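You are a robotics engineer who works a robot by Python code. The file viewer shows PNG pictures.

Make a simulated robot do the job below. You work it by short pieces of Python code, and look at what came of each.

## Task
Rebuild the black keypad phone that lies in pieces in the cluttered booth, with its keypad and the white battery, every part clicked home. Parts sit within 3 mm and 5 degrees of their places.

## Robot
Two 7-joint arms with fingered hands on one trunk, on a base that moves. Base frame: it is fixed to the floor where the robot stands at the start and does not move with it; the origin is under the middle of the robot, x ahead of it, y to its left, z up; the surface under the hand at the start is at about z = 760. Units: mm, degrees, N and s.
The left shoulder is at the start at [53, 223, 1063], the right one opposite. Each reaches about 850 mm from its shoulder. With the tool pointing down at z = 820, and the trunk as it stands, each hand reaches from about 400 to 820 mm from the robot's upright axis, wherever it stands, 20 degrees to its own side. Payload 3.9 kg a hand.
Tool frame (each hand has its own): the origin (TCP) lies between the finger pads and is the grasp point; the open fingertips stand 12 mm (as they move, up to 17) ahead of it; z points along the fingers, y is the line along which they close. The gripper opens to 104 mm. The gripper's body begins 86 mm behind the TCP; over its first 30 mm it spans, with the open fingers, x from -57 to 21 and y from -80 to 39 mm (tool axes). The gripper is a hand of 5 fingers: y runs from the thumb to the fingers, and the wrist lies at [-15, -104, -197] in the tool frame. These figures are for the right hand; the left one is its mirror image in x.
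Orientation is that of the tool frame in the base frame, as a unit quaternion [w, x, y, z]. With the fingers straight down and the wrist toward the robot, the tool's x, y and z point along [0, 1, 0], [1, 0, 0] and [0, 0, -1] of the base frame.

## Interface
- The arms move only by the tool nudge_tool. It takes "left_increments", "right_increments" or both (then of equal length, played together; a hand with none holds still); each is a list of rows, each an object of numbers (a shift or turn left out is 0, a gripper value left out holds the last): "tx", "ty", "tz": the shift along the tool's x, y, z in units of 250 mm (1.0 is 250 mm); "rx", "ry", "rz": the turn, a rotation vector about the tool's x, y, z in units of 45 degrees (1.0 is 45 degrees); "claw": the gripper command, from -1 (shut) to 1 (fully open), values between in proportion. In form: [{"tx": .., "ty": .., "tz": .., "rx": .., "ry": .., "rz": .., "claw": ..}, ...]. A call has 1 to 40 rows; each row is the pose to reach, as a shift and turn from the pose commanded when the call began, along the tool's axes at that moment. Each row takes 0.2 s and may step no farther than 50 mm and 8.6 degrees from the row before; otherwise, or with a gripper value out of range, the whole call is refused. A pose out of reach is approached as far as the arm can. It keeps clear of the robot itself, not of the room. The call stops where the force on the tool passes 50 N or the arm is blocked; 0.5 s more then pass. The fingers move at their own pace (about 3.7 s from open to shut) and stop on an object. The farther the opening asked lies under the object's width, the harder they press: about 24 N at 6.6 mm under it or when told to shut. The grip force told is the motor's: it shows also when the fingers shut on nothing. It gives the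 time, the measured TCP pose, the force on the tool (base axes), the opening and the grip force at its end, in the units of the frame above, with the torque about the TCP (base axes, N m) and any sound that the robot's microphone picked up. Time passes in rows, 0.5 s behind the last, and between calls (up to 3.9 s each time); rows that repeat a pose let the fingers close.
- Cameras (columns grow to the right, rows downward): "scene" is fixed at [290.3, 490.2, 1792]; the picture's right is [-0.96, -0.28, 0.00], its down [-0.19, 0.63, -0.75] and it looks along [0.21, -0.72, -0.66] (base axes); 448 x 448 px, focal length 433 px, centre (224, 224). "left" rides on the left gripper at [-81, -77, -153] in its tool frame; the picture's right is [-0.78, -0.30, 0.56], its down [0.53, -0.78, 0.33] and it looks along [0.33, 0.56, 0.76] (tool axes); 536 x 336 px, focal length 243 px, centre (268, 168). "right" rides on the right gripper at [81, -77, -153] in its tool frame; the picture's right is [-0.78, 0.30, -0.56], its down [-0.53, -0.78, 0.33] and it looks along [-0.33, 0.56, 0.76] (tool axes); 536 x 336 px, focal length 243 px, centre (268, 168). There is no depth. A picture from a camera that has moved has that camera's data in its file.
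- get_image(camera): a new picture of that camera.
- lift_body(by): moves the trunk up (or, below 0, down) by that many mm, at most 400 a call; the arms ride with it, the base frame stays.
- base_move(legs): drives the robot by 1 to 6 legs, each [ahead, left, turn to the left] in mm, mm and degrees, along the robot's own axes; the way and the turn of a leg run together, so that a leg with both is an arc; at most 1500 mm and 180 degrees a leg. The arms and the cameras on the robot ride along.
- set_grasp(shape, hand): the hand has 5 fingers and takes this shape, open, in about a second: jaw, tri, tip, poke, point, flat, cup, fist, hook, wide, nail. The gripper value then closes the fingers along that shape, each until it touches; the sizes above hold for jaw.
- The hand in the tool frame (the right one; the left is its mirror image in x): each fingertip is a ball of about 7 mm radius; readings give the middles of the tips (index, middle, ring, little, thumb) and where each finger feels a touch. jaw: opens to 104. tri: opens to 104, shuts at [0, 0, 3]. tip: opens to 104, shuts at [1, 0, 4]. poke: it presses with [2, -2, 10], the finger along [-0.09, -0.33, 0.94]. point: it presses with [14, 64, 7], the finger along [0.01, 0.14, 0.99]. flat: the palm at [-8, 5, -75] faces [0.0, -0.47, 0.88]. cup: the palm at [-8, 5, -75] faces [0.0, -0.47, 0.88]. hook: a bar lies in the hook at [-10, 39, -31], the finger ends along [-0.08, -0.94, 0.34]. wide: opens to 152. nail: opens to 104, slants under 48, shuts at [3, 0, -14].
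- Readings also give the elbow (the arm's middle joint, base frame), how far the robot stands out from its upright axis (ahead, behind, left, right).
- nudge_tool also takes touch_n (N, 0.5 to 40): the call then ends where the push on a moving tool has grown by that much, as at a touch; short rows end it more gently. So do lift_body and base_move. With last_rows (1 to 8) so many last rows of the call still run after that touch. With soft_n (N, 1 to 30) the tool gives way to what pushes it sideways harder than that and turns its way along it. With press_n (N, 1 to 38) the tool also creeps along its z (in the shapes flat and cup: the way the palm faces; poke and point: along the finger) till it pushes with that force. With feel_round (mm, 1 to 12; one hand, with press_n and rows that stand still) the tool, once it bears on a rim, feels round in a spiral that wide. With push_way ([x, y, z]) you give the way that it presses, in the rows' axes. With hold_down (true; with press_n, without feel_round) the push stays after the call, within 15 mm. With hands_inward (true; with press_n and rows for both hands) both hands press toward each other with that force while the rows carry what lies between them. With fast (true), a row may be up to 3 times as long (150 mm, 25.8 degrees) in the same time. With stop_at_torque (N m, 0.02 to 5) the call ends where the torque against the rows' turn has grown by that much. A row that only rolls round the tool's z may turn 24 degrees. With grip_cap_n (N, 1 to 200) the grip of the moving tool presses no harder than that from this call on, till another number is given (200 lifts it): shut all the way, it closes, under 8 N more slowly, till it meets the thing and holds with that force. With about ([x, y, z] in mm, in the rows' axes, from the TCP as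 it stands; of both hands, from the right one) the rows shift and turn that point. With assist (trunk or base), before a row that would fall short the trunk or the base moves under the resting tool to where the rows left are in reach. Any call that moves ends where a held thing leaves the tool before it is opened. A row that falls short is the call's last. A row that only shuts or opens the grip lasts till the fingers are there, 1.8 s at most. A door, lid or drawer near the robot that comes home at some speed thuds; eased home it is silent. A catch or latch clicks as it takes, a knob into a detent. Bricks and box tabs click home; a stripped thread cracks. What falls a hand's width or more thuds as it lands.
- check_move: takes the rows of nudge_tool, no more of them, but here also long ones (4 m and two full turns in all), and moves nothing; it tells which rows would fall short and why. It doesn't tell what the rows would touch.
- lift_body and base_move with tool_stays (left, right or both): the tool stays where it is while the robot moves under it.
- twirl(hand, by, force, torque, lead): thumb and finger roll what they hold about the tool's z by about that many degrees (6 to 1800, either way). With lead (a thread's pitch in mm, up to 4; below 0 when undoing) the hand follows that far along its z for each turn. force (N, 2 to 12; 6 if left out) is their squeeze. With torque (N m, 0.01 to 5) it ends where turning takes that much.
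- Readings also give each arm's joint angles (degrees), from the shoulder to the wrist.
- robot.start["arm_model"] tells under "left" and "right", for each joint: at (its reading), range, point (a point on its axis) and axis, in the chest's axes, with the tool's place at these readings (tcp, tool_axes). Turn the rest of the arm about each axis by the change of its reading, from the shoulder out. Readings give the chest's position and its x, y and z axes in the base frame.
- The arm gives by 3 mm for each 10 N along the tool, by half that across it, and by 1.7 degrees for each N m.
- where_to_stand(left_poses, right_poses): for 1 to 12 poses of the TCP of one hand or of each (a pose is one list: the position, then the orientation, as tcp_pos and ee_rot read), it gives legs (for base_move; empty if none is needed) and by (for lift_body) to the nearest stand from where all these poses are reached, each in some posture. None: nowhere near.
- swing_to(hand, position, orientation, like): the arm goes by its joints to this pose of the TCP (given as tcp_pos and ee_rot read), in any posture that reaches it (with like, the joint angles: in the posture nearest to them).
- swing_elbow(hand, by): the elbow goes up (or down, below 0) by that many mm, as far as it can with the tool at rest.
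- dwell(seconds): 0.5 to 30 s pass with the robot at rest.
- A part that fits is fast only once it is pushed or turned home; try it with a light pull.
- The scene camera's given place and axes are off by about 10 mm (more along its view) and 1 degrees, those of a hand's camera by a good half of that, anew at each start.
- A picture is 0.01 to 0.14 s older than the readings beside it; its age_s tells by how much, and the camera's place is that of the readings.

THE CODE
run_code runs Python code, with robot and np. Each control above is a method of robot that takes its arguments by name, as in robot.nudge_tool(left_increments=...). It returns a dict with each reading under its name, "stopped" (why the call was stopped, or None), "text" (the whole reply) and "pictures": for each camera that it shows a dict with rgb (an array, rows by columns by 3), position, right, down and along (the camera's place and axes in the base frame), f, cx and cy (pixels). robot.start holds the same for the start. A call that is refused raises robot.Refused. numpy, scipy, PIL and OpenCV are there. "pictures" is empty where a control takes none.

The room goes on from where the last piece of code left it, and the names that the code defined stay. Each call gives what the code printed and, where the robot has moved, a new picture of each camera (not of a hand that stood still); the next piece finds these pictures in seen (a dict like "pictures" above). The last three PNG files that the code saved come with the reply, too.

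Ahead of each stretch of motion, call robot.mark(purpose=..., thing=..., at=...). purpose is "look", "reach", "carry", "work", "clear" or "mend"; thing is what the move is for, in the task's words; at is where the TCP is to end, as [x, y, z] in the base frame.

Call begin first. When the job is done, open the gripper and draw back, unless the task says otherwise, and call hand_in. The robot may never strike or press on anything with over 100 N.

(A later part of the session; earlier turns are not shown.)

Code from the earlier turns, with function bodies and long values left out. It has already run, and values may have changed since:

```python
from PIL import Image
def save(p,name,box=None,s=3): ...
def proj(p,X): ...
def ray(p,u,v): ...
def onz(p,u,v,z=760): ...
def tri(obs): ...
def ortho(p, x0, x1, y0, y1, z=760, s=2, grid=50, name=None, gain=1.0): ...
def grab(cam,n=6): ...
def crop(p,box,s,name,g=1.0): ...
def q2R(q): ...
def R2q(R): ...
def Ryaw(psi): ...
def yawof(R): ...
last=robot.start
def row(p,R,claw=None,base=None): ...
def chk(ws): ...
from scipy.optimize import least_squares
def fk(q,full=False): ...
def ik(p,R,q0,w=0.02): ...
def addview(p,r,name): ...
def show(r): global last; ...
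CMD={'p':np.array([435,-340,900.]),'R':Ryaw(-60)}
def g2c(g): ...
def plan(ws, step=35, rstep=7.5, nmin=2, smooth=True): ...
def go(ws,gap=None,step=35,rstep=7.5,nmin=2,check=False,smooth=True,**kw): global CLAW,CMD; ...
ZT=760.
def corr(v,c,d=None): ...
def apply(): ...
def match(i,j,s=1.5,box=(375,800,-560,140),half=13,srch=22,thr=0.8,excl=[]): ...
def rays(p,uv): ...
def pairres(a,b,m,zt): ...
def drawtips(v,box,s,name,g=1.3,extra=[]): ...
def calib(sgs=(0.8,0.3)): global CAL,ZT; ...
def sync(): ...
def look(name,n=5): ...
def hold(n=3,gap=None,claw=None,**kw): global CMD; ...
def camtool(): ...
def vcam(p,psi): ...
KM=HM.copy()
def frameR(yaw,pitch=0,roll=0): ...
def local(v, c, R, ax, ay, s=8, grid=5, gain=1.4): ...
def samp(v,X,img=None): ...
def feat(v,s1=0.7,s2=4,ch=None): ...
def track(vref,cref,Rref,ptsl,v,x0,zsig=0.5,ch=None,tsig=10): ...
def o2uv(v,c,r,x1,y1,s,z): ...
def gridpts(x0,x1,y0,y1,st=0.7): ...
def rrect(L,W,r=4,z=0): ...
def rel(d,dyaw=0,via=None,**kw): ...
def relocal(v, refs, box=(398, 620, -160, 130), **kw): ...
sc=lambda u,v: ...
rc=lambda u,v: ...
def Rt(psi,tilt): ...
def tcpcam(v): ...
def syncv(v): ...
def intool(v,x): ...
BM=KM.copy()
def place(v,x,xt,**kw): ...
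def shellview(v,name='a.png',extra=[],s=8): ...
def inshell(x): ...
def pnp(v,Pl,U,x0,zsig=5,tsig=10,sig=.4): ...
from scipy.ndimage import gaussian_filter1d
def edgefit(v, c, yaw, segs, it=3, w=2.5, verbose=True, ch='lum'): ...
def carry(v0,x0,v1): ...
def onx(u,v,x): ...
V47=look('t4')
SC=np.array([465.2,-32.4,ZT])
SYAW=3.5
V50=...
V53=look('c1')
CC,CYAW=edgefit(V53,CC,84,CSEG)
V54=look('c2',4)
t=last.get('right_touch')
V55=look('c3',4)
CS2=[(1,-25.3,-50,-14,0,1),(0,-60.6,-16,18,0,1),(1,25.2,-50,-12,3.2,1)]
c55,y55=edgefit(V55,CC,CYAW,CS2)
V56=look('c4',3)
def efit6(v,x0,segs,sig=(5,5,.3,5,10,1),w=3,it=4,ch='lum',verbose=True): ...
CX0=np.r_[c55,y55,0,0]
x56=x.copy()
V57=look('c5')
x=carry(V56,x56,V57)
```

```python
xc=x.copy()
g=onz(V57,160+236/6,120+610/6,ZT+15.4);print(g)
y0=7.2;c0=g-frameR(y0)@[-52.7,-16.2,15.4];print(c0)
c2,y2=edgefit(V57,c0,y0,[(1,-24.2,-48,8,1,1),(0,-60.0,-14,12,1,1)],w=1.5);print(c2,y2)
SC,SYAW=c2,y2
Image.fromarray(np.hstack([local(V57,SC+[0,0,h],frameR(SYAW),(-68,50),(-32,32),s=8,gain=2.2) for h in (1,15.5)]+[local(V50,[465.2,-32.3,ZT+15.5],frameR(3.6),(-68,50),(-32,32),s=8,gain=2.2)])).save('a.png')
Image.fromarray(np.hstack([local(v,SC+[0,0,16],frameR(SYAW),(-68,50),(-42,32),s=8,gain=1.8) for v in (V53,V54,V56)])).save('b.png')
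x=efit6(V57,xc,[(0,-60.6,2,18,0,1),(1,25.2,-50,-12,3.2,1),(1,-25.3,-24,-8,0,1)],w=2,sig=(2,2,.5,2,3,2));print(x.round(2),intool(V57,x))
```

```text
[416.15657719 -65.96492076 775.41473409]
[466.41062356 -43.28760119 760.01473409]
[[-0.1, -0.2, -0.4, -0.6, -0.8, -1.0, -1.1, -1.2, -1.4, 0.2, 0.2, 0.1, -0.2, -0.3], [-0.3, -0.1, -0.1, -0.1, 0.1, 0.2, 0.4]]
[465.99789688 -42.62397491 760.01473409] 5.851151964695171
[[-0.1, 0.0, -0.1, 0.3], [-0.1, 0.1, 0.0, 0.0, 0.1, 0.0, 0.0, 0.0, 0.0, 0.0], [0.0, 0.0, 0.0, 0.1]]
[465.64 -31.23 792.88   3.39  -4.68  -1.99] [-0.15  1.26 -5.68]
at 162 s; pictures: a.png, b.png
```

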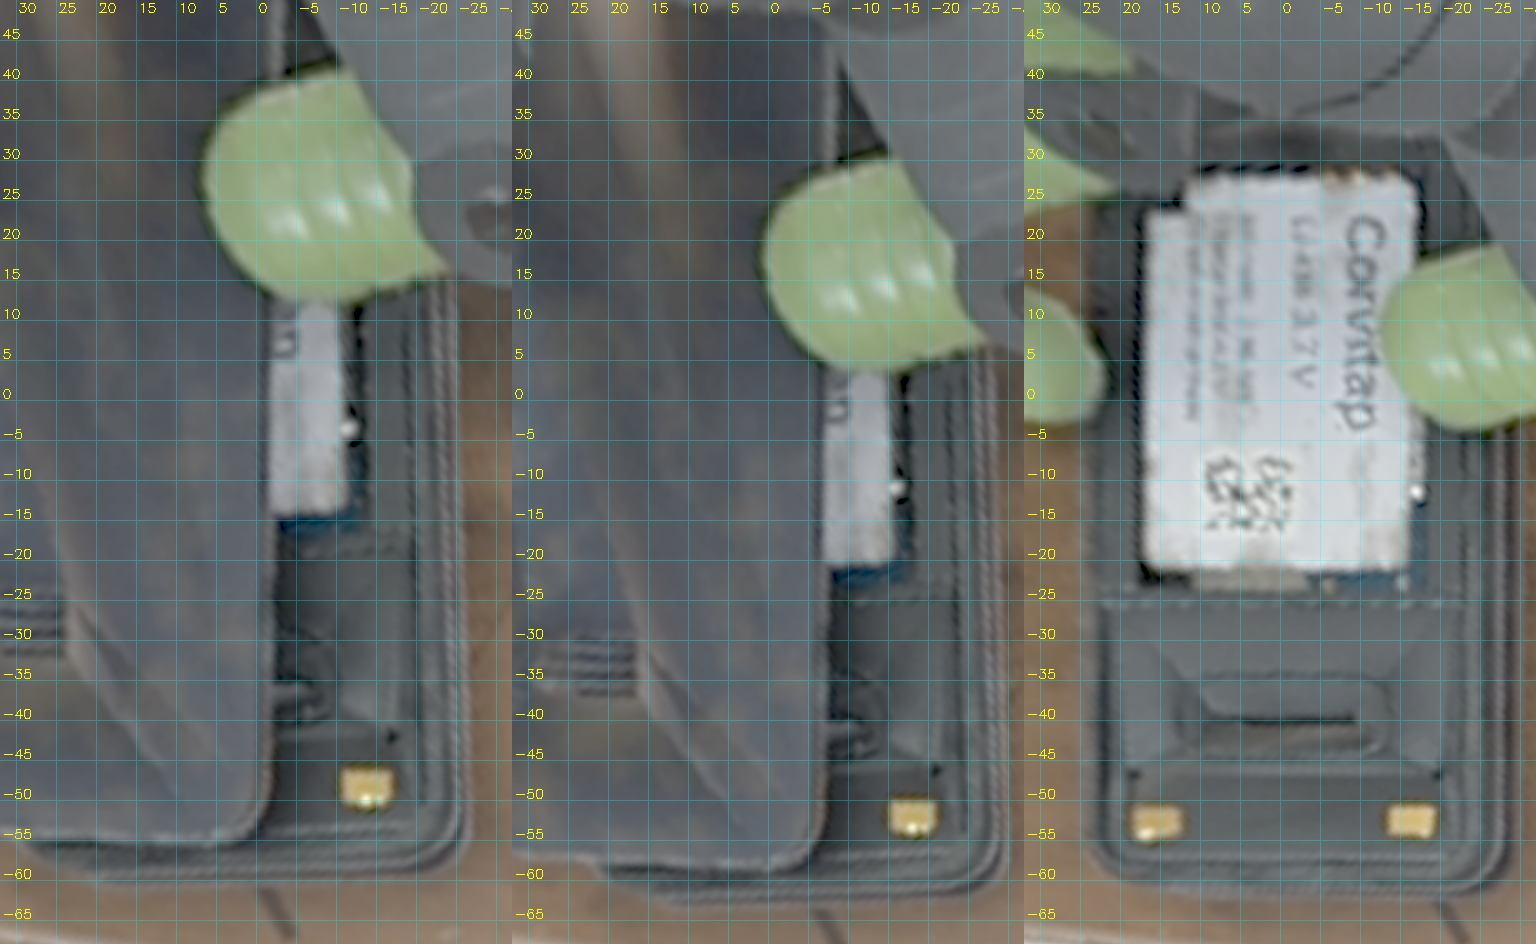

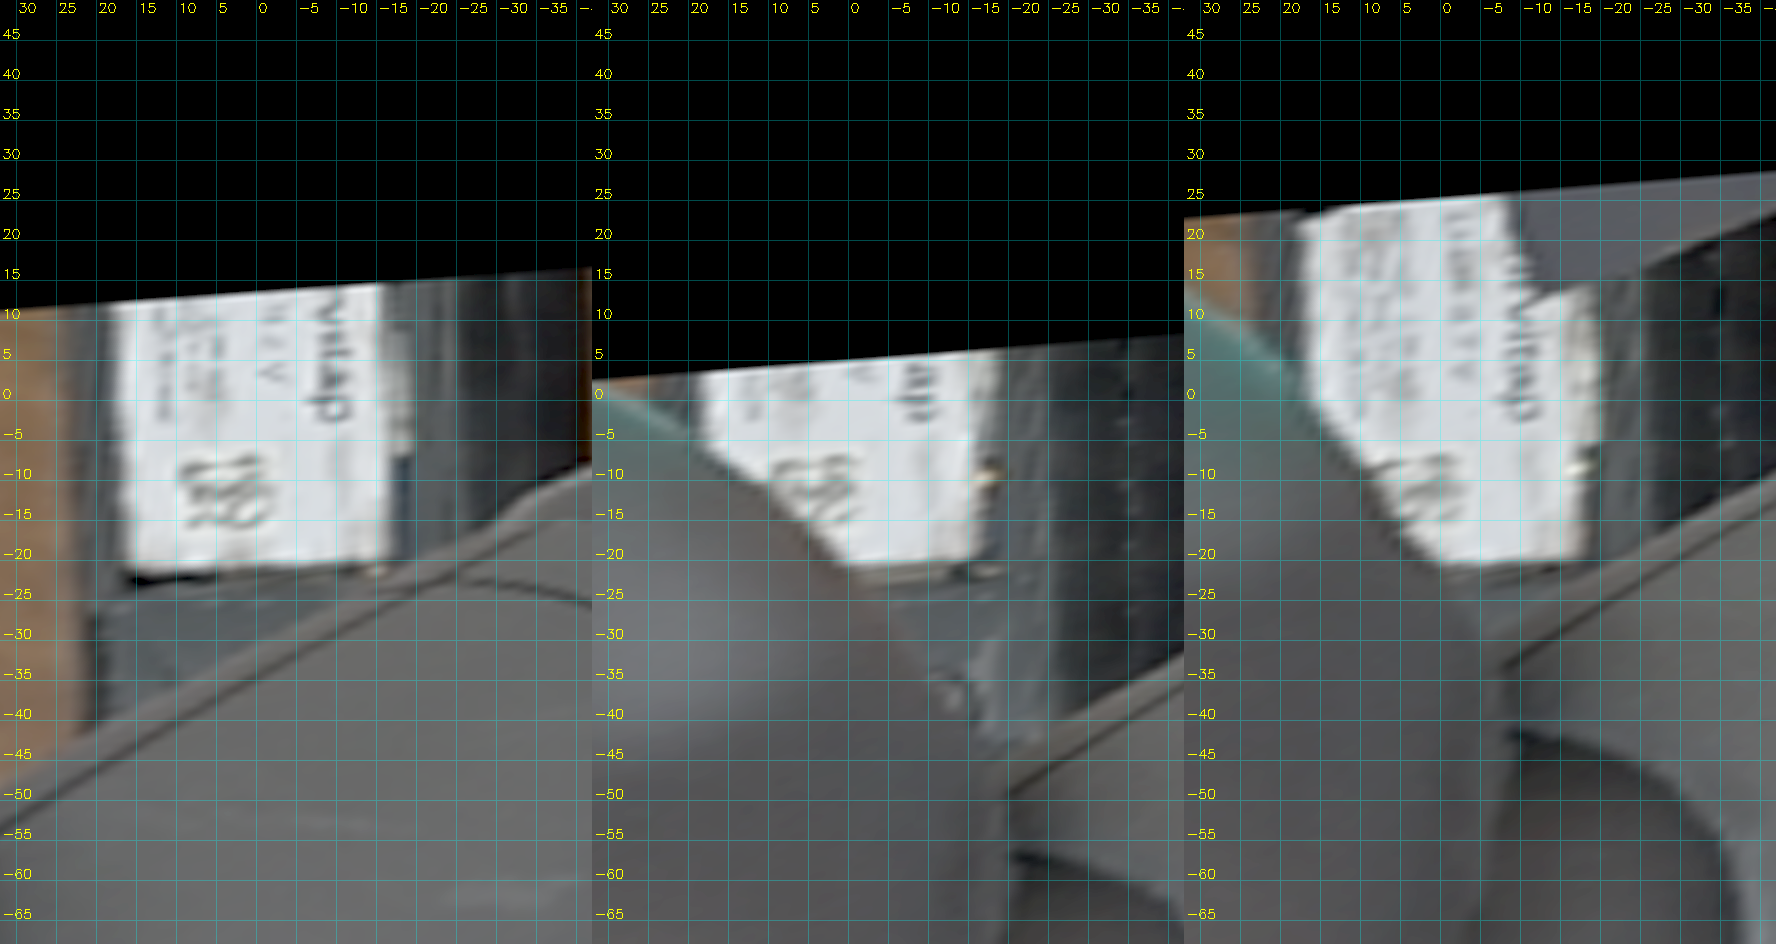

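```python
CX=(x+xc)/2*.5+x*.5
pv=gridpts(-58,2,-23.5,-8,.6);pv=np.r_[pv[(pv[:,0]<-24)|(pv[:,1]<-19)],gridpts(-60,-58.5,-8,10,.6)]
ref=np.array([465.2,-32.35,ZT+15.5])
for vv,rf,yy in ((V47,ref,3.5),(V50,ref+[.1,.2,0],3.75)):
    xs,c=track(vv,rf,frameR(yy),pv,V57,[466.3,-42.8,ZT+15.5,7.5,0,0],zsig=.05,tsig=.05);print(xs.round(2),c)
print(edgefit(V57,[466.3,-42.8,ZT],7.6,[(1,-24.6,-48,8,1,1),(0,-60.0,-14,12,1,1)],w=2,ch='rb'))
print(edgefit(V47,[465.2,-32.35,ZT],3.5,[(1,-24.6,-48,4,1,1),(0,-60.0,-14,12,1,1)],w=2,ch='rb'))
SC=np.array([466.3,-42.8,ZT]);SYAW=7.6
Image.fromarray(np.hstack([local(V57,SC+[0,0,h],frameR(SYAW),(-68,20),(-32,20),s=10,gain=2.2) for h in (15.5,)]+[local(V47,ref,frameR(3.5),(-68,20),(-32,20),s=10,gain=2.2)])).save('a.png')
```

```text
[465.27 -41.11 775.51   9.7   -0.    -0.  ] 0.7608337806179961
[464.96 -40.58 775.51  10.17   0.    -0.  ] 0.6227148845941235
[[-0.1, -0.1, 0.0, 0.0, 0.1, 0.0, 0.0, 0.0, 0.0, 0.0, 0.0, 0.0, 0.0, 0.1], [-0.1, -0.6, -0.1, 0.1, 0.2, 0.1, 0.1]]
(array([465.43202641, -43.64473282, 760.01473409]), np.float64(7.8019726384588886))
[[0.0, 0.0, 0.1, 0.0, -0.1, 0.0, 0.0, 0.1, 0.0, 0.0, -0.1, 0.0, 0.0], [0.0, 0.0, 0.1, 0.0, -0.1, 0.0, 0.0]]
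(array([464.38831803, -33.74341718, 760.01473409]), np.float64(2.941328232364021))
at 162 s; pictures: a.png
```

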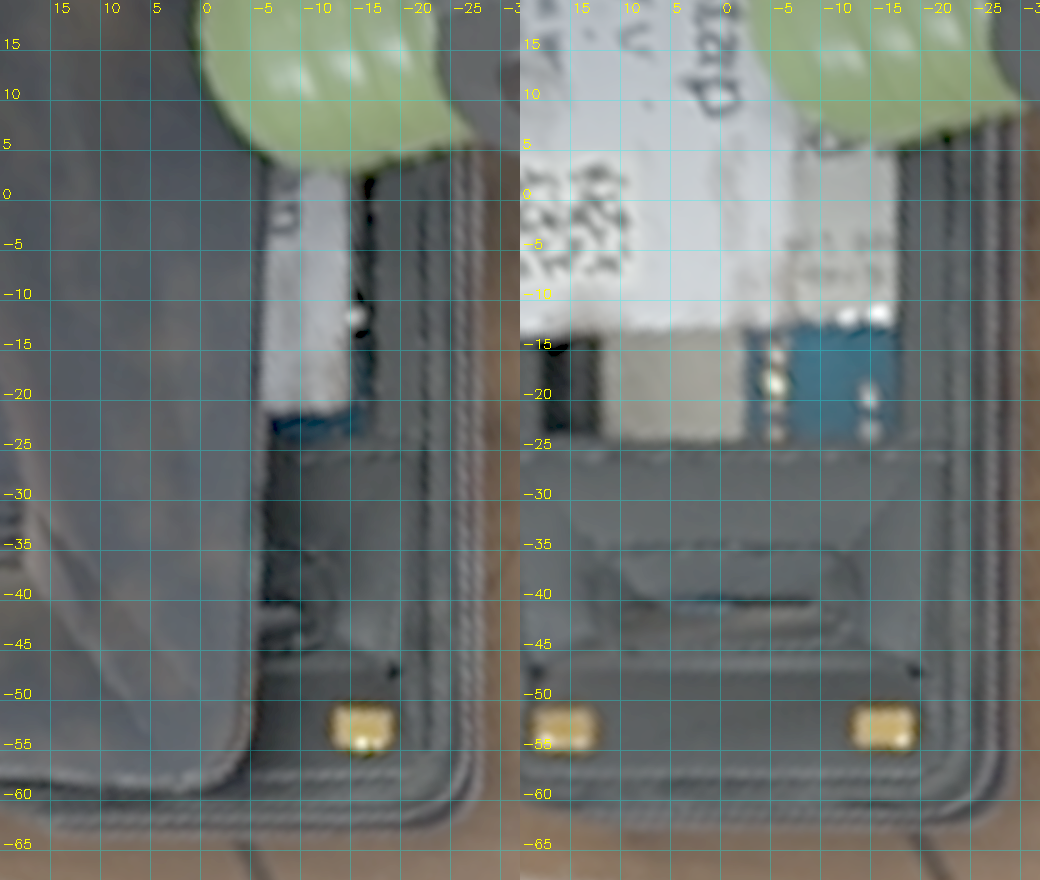

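```python
SC=np.array([466.2,-42.1,ZT]);SYAW=8.4
v=look('cov_hover',7);v['mask']=BM
relocal(v,[6,24,47],excl=[(400,535,-75,8)])
V58=v
x=carry(V57,CX,v);print(x.round(2));x2=efit6(v,x,CS2,w=2);print(x2.round(2),inshell(x2))
im=Image.fromarray(np.clip(np.array(v['rgb']).astype(float)*1.4,0,255).astype(np.uint8)).resize((1608,1008),Image.LANCZOS)
from PIL import ImageDraw
d=ImageDraw.Draw(im)
def rect(d,v,x,hx,hy,h,col,s=3):
    R=frameR(*x[3:]);P=np.array([[hx,hy,h],[hx,-hy,h],[-hx,-hy,h],[-hx,hy,h],[hx,hy,h]])@R.T+x[:3]
    U=(proj(v,P)+.5)*s;d.line([tuple(u) for u in U],fill=col)
rect(d,v,x2,60.5,25.5,0,'red')
rect(d,v,np.r_[SC,SYAW,0,0],60.5,25.5,0,'lime')
rect(d,v,np.r_[SC,SYAW,0,0],60.5,25.5,16,'cyan')
im.save('a.png')
print(tcpcam(v))
```

```text
reloc [-0.45  0.7  -0.5   0.03 -0.03  0.02] [(6, 26), (24, 32), (47, 32)]
[465.44 -31.27 792.91   3.21  -4.79  -2.05]
[[1.9, -0.5, 2.0, 2.0, 2.0, -0.6, 0.0, 0.0, 0.1], [0.1, 0.1, -0.1, -0.2, 0.0, 0.0, 0.0, 0.2, -0.1], [-0.1, 0.1, 0.1, 0.0, 0.0, 0.0, 0.0, 0.0, -0.1, -0.1]]
[465.67 -31.12 792.9    3.91  -3.95  -2.35] [ 1.08 10.94 32.88 -4.49 -3.95 -2.35]
(array([465.59097325, -32.50803731, 787.24523608]), array([[-0.99792097, -0.064276  ,  0.00472518],
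       [-0.06428906,  0.99792776, -0.00266489],
       [-0.0045441 , -0.00296313, -0.99998529]]))
at 162 s; pictures: a.png
```

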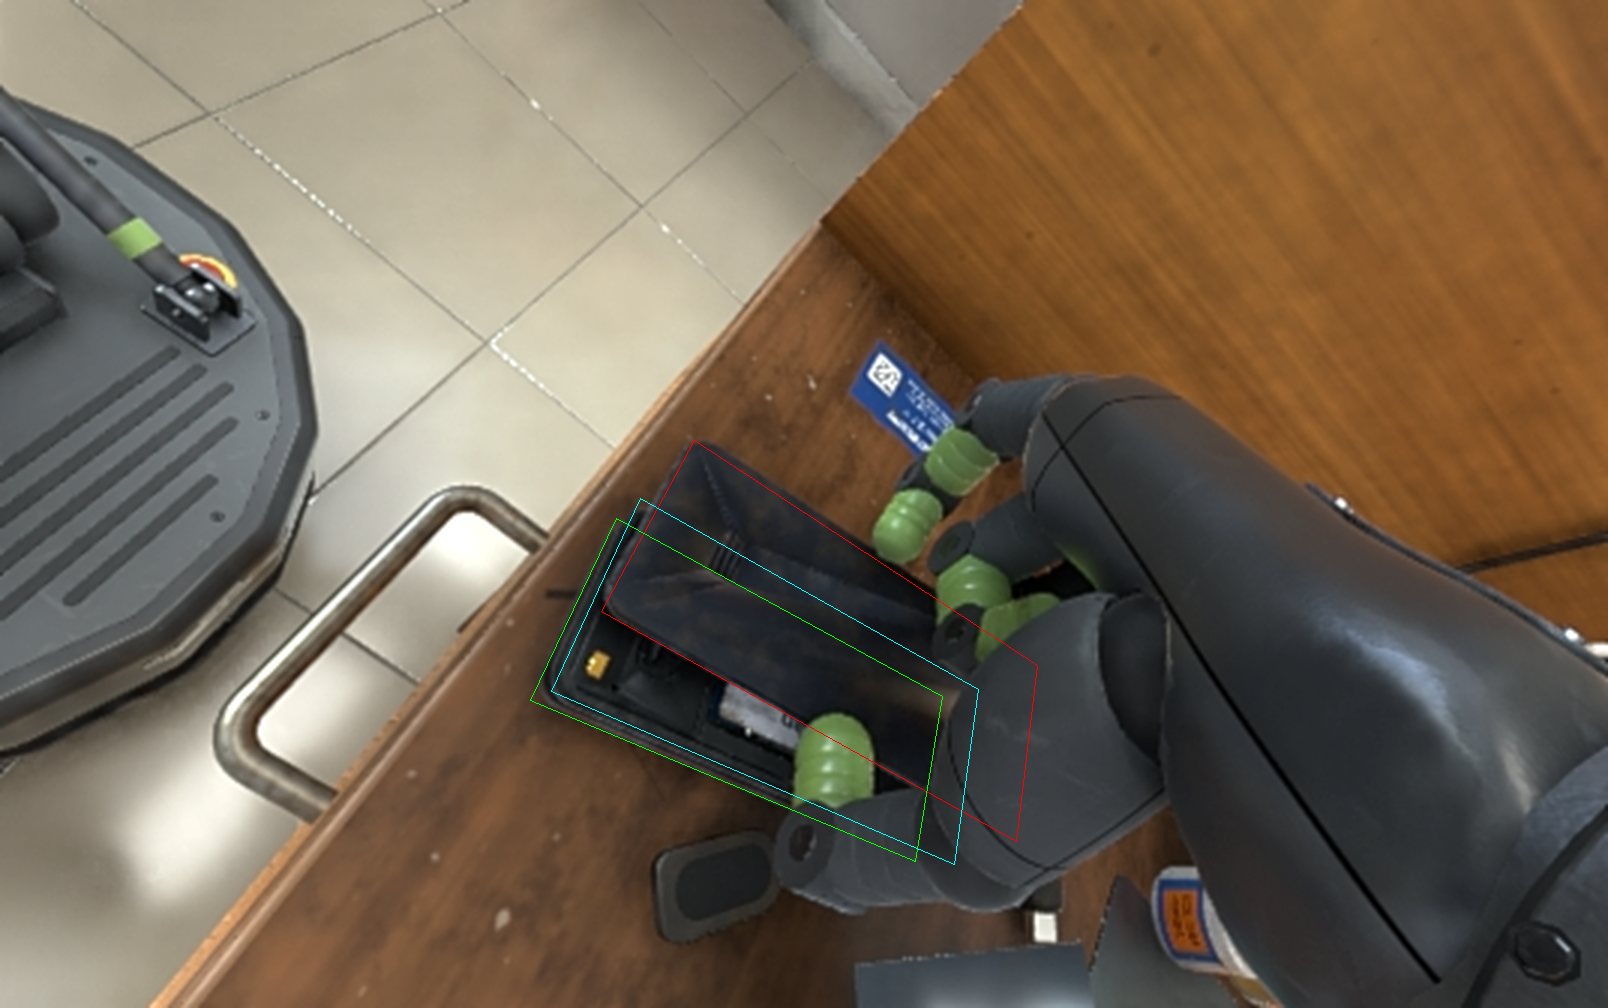

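```python
crop(V58,(165,135,365,320),7,'a.png',2.0)
Image.fromarray(np.hstack([local(V58,SC+[0,0,h],frameR(SYAW),(-70,30),(-35,35),s=8,gain=2.5) for h in (0,8.8,16)])).save('b.png')
```

```text
at 162 s; pictures: a.png, b.png
```

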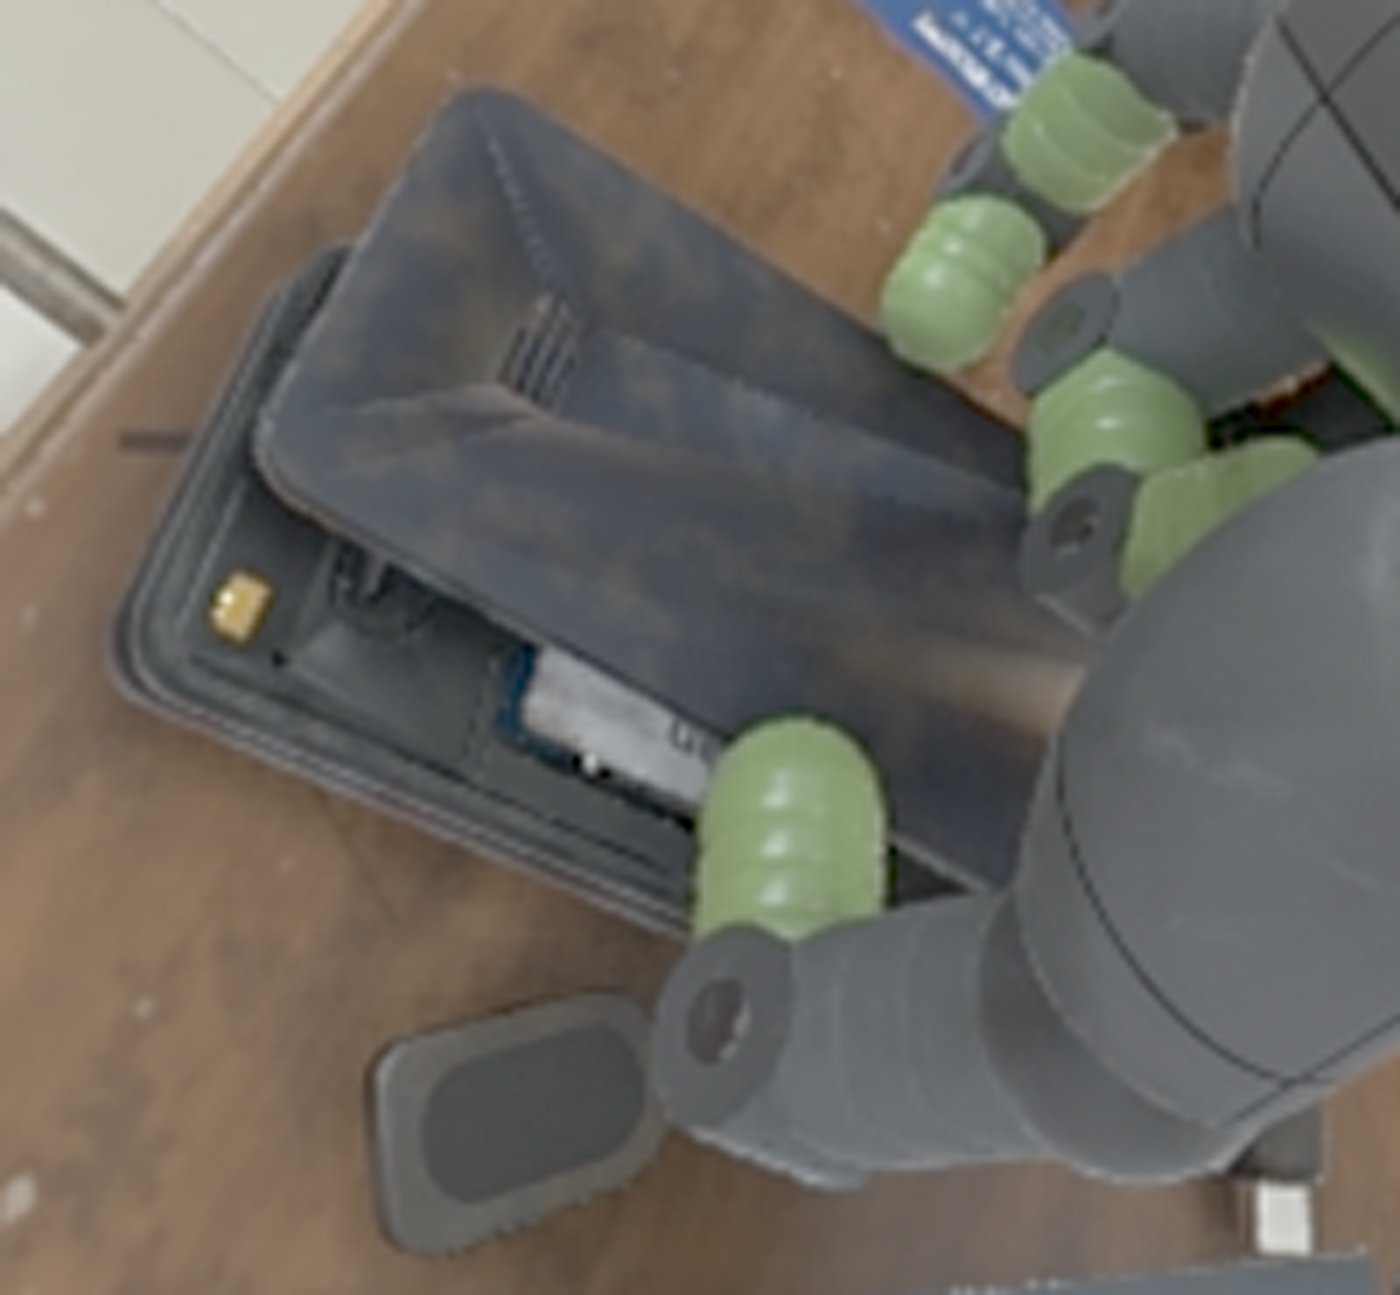

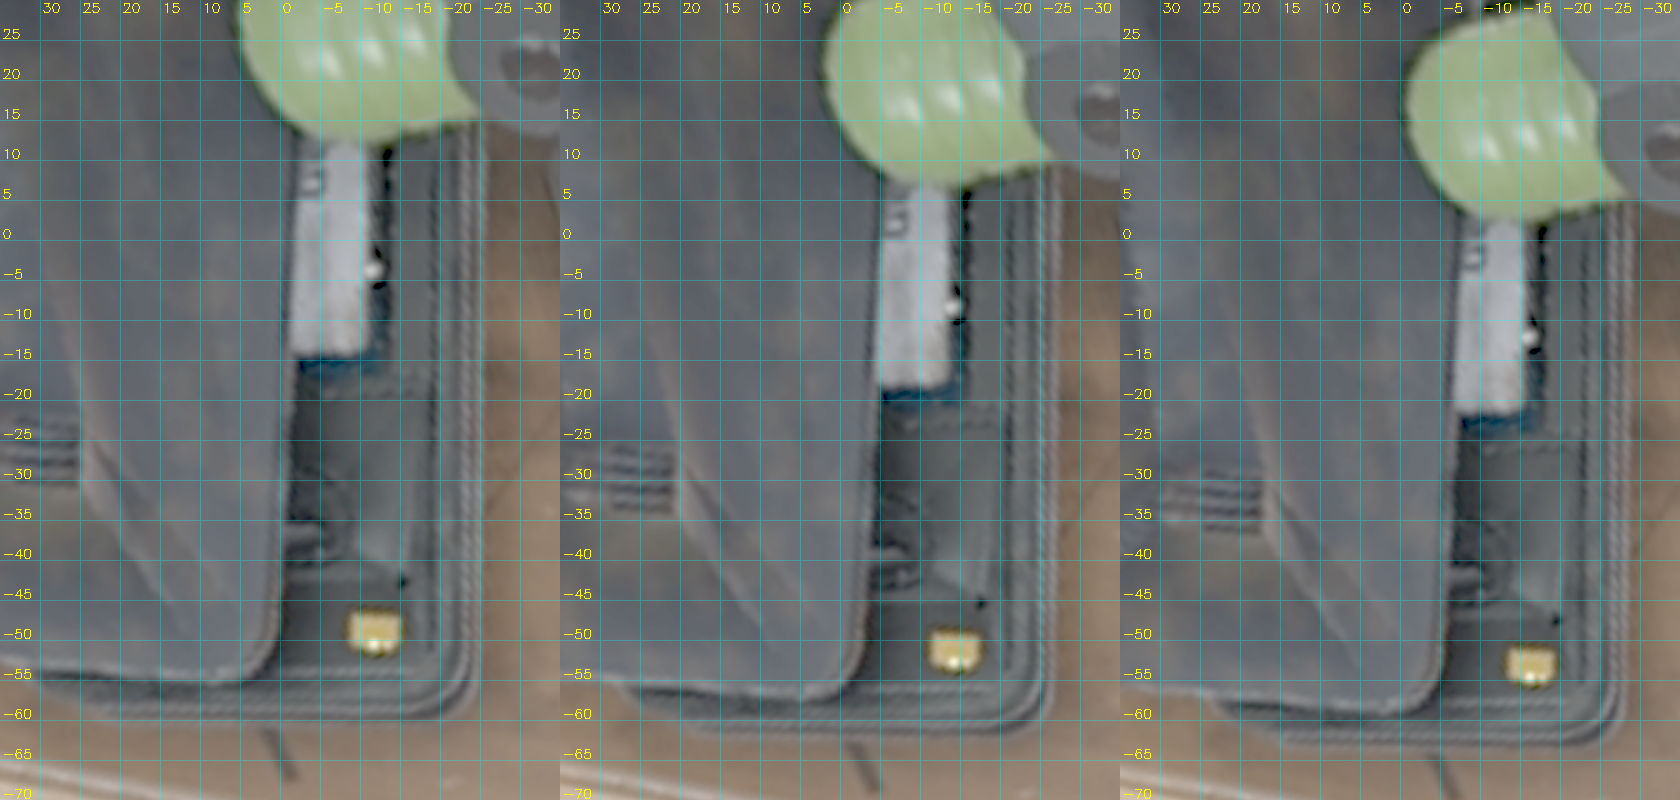

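```python
CX=np.array([465.5,-31.25,792.9,3.4,-4.6,-2.1])
robot.mark(purpose="carry",thing="back cover",at=[466,-43,771])
r=place(V58,CX,[SC[0],SC[1],783.5,SYAW,-4.6,-1.0],step=4,touch_n=1.5)
v=look('cov_low',7);v['mask']=BM
relocal(v,[6,24,47],excl=[(400,535,-80,8)]);V59=v
x=carry(V58,CX,v);print(x.round(2),inshell(x));x2=efit6(v,x,CS2,w=1.5);print(x2.round(2),inshell(x2))
crop(v,(165,135,400,336),6,'a.png',2.0)
Image.fromarray(np.hstack([local(v,SC+[0,0,h],frameR(SYAW),(-70,30),(-35,35),s=8,gain=2.5) for h in (8.8,16)]+[local(v,x[:3],frameR(*x[3:]),(-70,30),(-35,35),s=8,gain=2.5)])).save('b.png')
```

```text
shift [  0.8  -10.73  -9.42]
stopped: None | t 163.5 tcp [467.0, -44.0, 778.3] yaw 98.7 zdir [-0.002  0.02  -1.   ] F [-0.1, 0.0, 0.2] M [-0.01, -0.02, 0.02] gap 44.7 grip 6.4
    right_fingertips: [[1.1, 31.2, -14.1], [-9.2, -3.5, -58.9], [-24.9, -3.9, -65.5], [-37.4, -5.0, -69.9], [1.3, -28.4, -13.8]]
    right_touch: [[-3.0, 27.7, -8.1], -, -, -, [-1.0, -24.1, -7.3]]
    right_joint angles: [98.2, 34.7, -104.0, 95.0, 118.6, -48.2, -53.2]
    right_elbow: [329.7, -394.6, 1053.2]
    right joints allow a turn about the tool's z of: [20.0, -140.0]
    trunk travel left (down, up): [-183.0, 208.0]
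    robot x, y, heading: [-1.5, 0.7, 0.1]
    chest position: [17.1, 0.7, 1064.4]
    left [572.8, 189.7, 986.7] [-0.5, -0.3, -0.4]
reloc [ 0.04 -0.64  0.71  0.06 -0.1   0.02] [(6, 26), (24, 32), (47, 35)]
[466.45 -42.83 784.03   8.31  -4.16  -0.9 ] [ 0.14 -0.76 24.01 -0.09 -4.16 -0.9 ]
[[0.0, 0.0, -1.5, 0.1, 0.0, -0.1, 0.0, 0.0, 0.0], [0.0, 0.0, -0.1, 0.1, 0.1, -0.1, -0.1, -0.1, 0.3], [-0.1, 0.1, 0.1, 0.0, 0.0, 0.0, 0.0, 0.0, -0.1, -0.1]]
[467.03 -42.32 784.     7.91  -5.16  -1.37] [ 0.79 -0.34 23.98 -0.49 -5.16 -1.37]
at 163 s; pictures: scene, right, a.png, b.png
```

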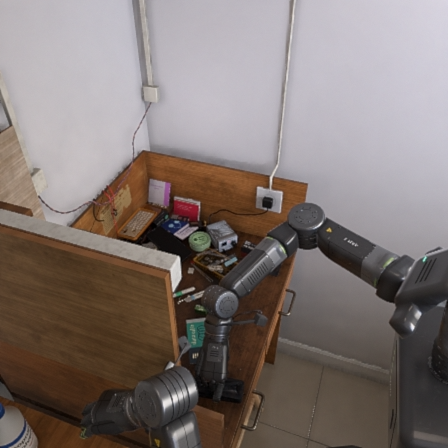

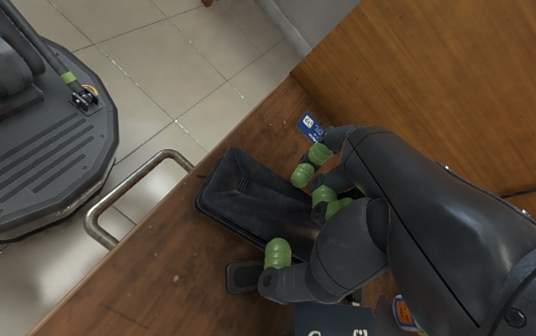

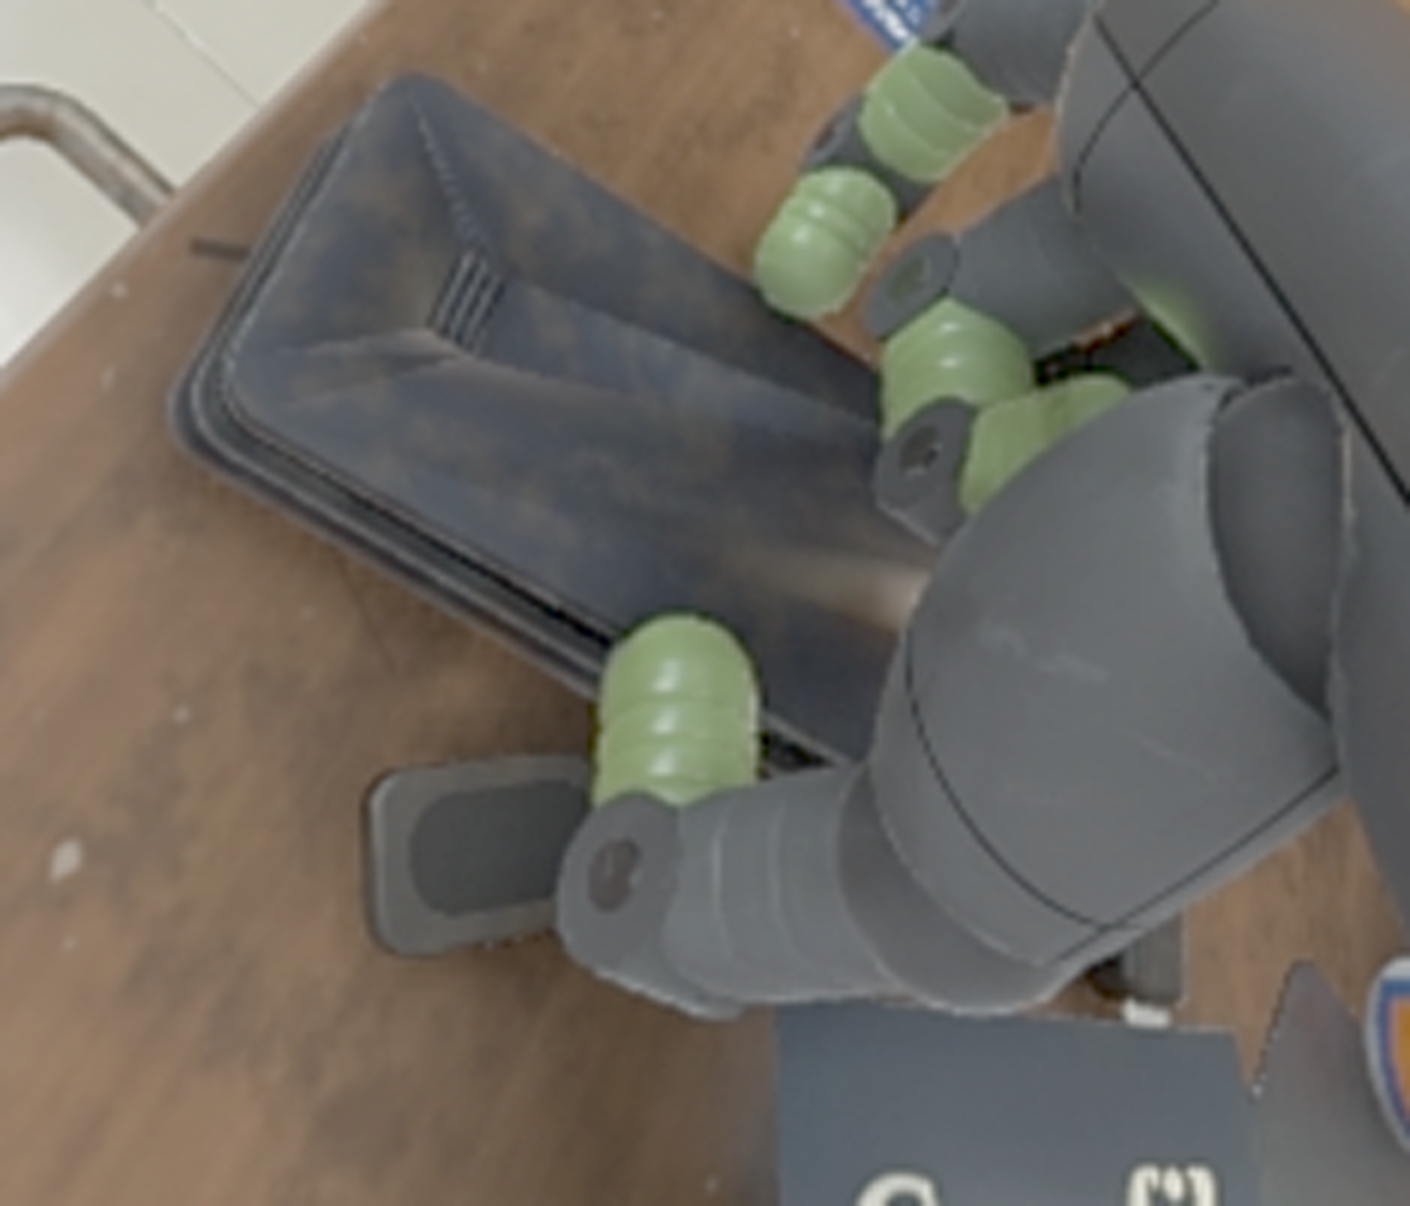

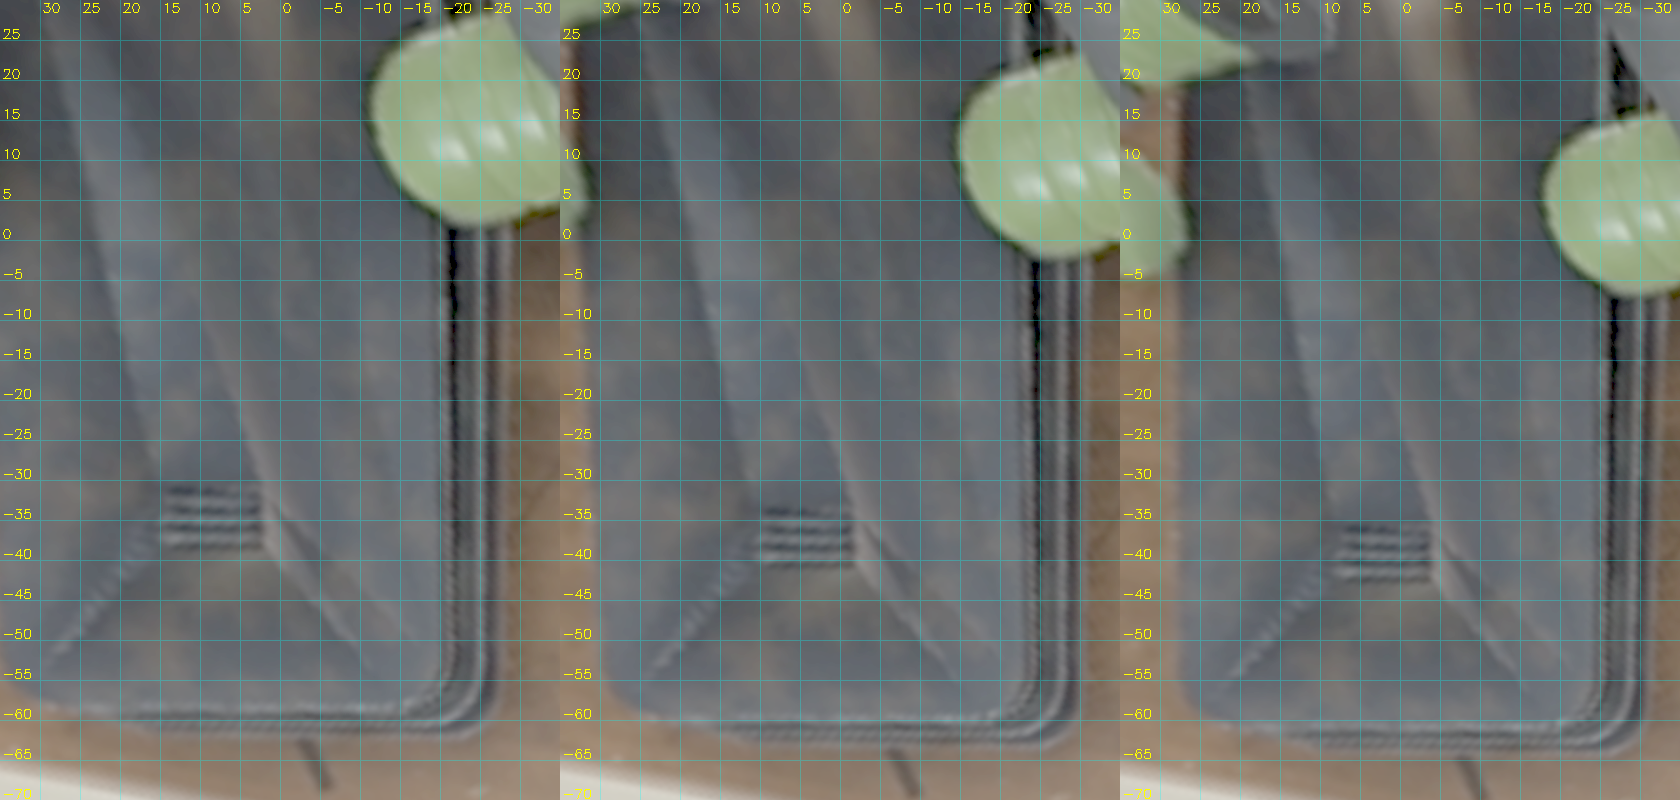

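```python
r=rel([-0.4,0.7,-8.5],step=1.5,touch_n=1.5)
v=look('cov_down',7);v['mask']=BM
relocal(v,[6,24,47],excl=[(400,535,-80,8)]);V60=v
x=carry(V58,CX,v);print(x.round(2),inshell(x));x[4]=-1;x2=efit6(v,x,CS2,w=1.5);print(x2.round(2),inshell(x2))
crop(v,(165,135,400,336),6,'a.png',2.0)
Image.fromarray(np.hstack([local(v,SC+[0,0,h],frameR(SYAW),(-70,30),(-35,35),s=8,gain=2.5) for h in (8.8,16,19)])).save('b.png')
```

```text
stopped: stopped in row 7 (right hand): the force on the tool changed by as much as was asked; the commanded pose now lies on the row's line, as far along as the tool got | t 165.5 tcp [468.0, -43.7, 771.6] yaw 98.7 zdir [-0.003  0.018 -1.   ] F [-0.1, 0.2, -0.6] M [-0.03, 0.03, 0.0] gap 45.8 grip 5.8
    right_fingertips: [[1.1, 31.2, -14.1], [-9.2, -3.5, -58.9], [-24.9, -3.9, -65.5], [-37.4, -5.0, -69.9], [1.3, -28.4, -13.8]]
    right_touch: [[-1.8, 27.2, -8.2], -, -, -, [-1.7, -24.0, -6.4]]
    right_joint angles: [98.1, 34.3, -105.3, 94.5, 119.2, -47.2, -54.0]
    right_elbow: [337.9, -391.3, 1051.1]
    right joints allow a turn about the tool's z of: [20.0, -140.0]
    trunk travel left (down, up): [-183.0, 208.0]
    robot x, y, heading: [-1.5, 0.7, 0.1]
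    chest position: [17.4, 1.2, 1065.8]
    stopped in row 7 (right hand): the force on the tool changed by as much as was asked; the commanded pose now lies on the row's line, as far along as the tool got
    left [572.8, 189.8, 986.6] [0.2, 0.0, -0.2]
reloc [-0.47  0.19 -0.56  0.11 -0.09  0.1 ] [(6, 24), (24, 32), (47, 37)]
[466.63 -42.4  777.13   8.36  -4.13  -0.85] [ 0.38 -0.36 17.12 -0.04 -4.13 -0.85]
[[0.0, 0.0, 0.1, 0.0, 0.0, -0.1, 0.0, 0.0, -0.1], [0.1, 0.0, -0.1, 0.0, 0.0, -0.2, 0.0, 0.1, 0.1], [0.0, 0.1, 0.0, 0.2, 0.0, -0.1, 0.0, 0.0, -0.1, -0.2]]
[467.08 -41.93 777.1    8.29  -0.65  -1.3 ] [ 0.89  0.04 17.09 -0.11 -0.65 -1.3 ]
at 166 s; pictures: scene, right, a.png, b.png
```

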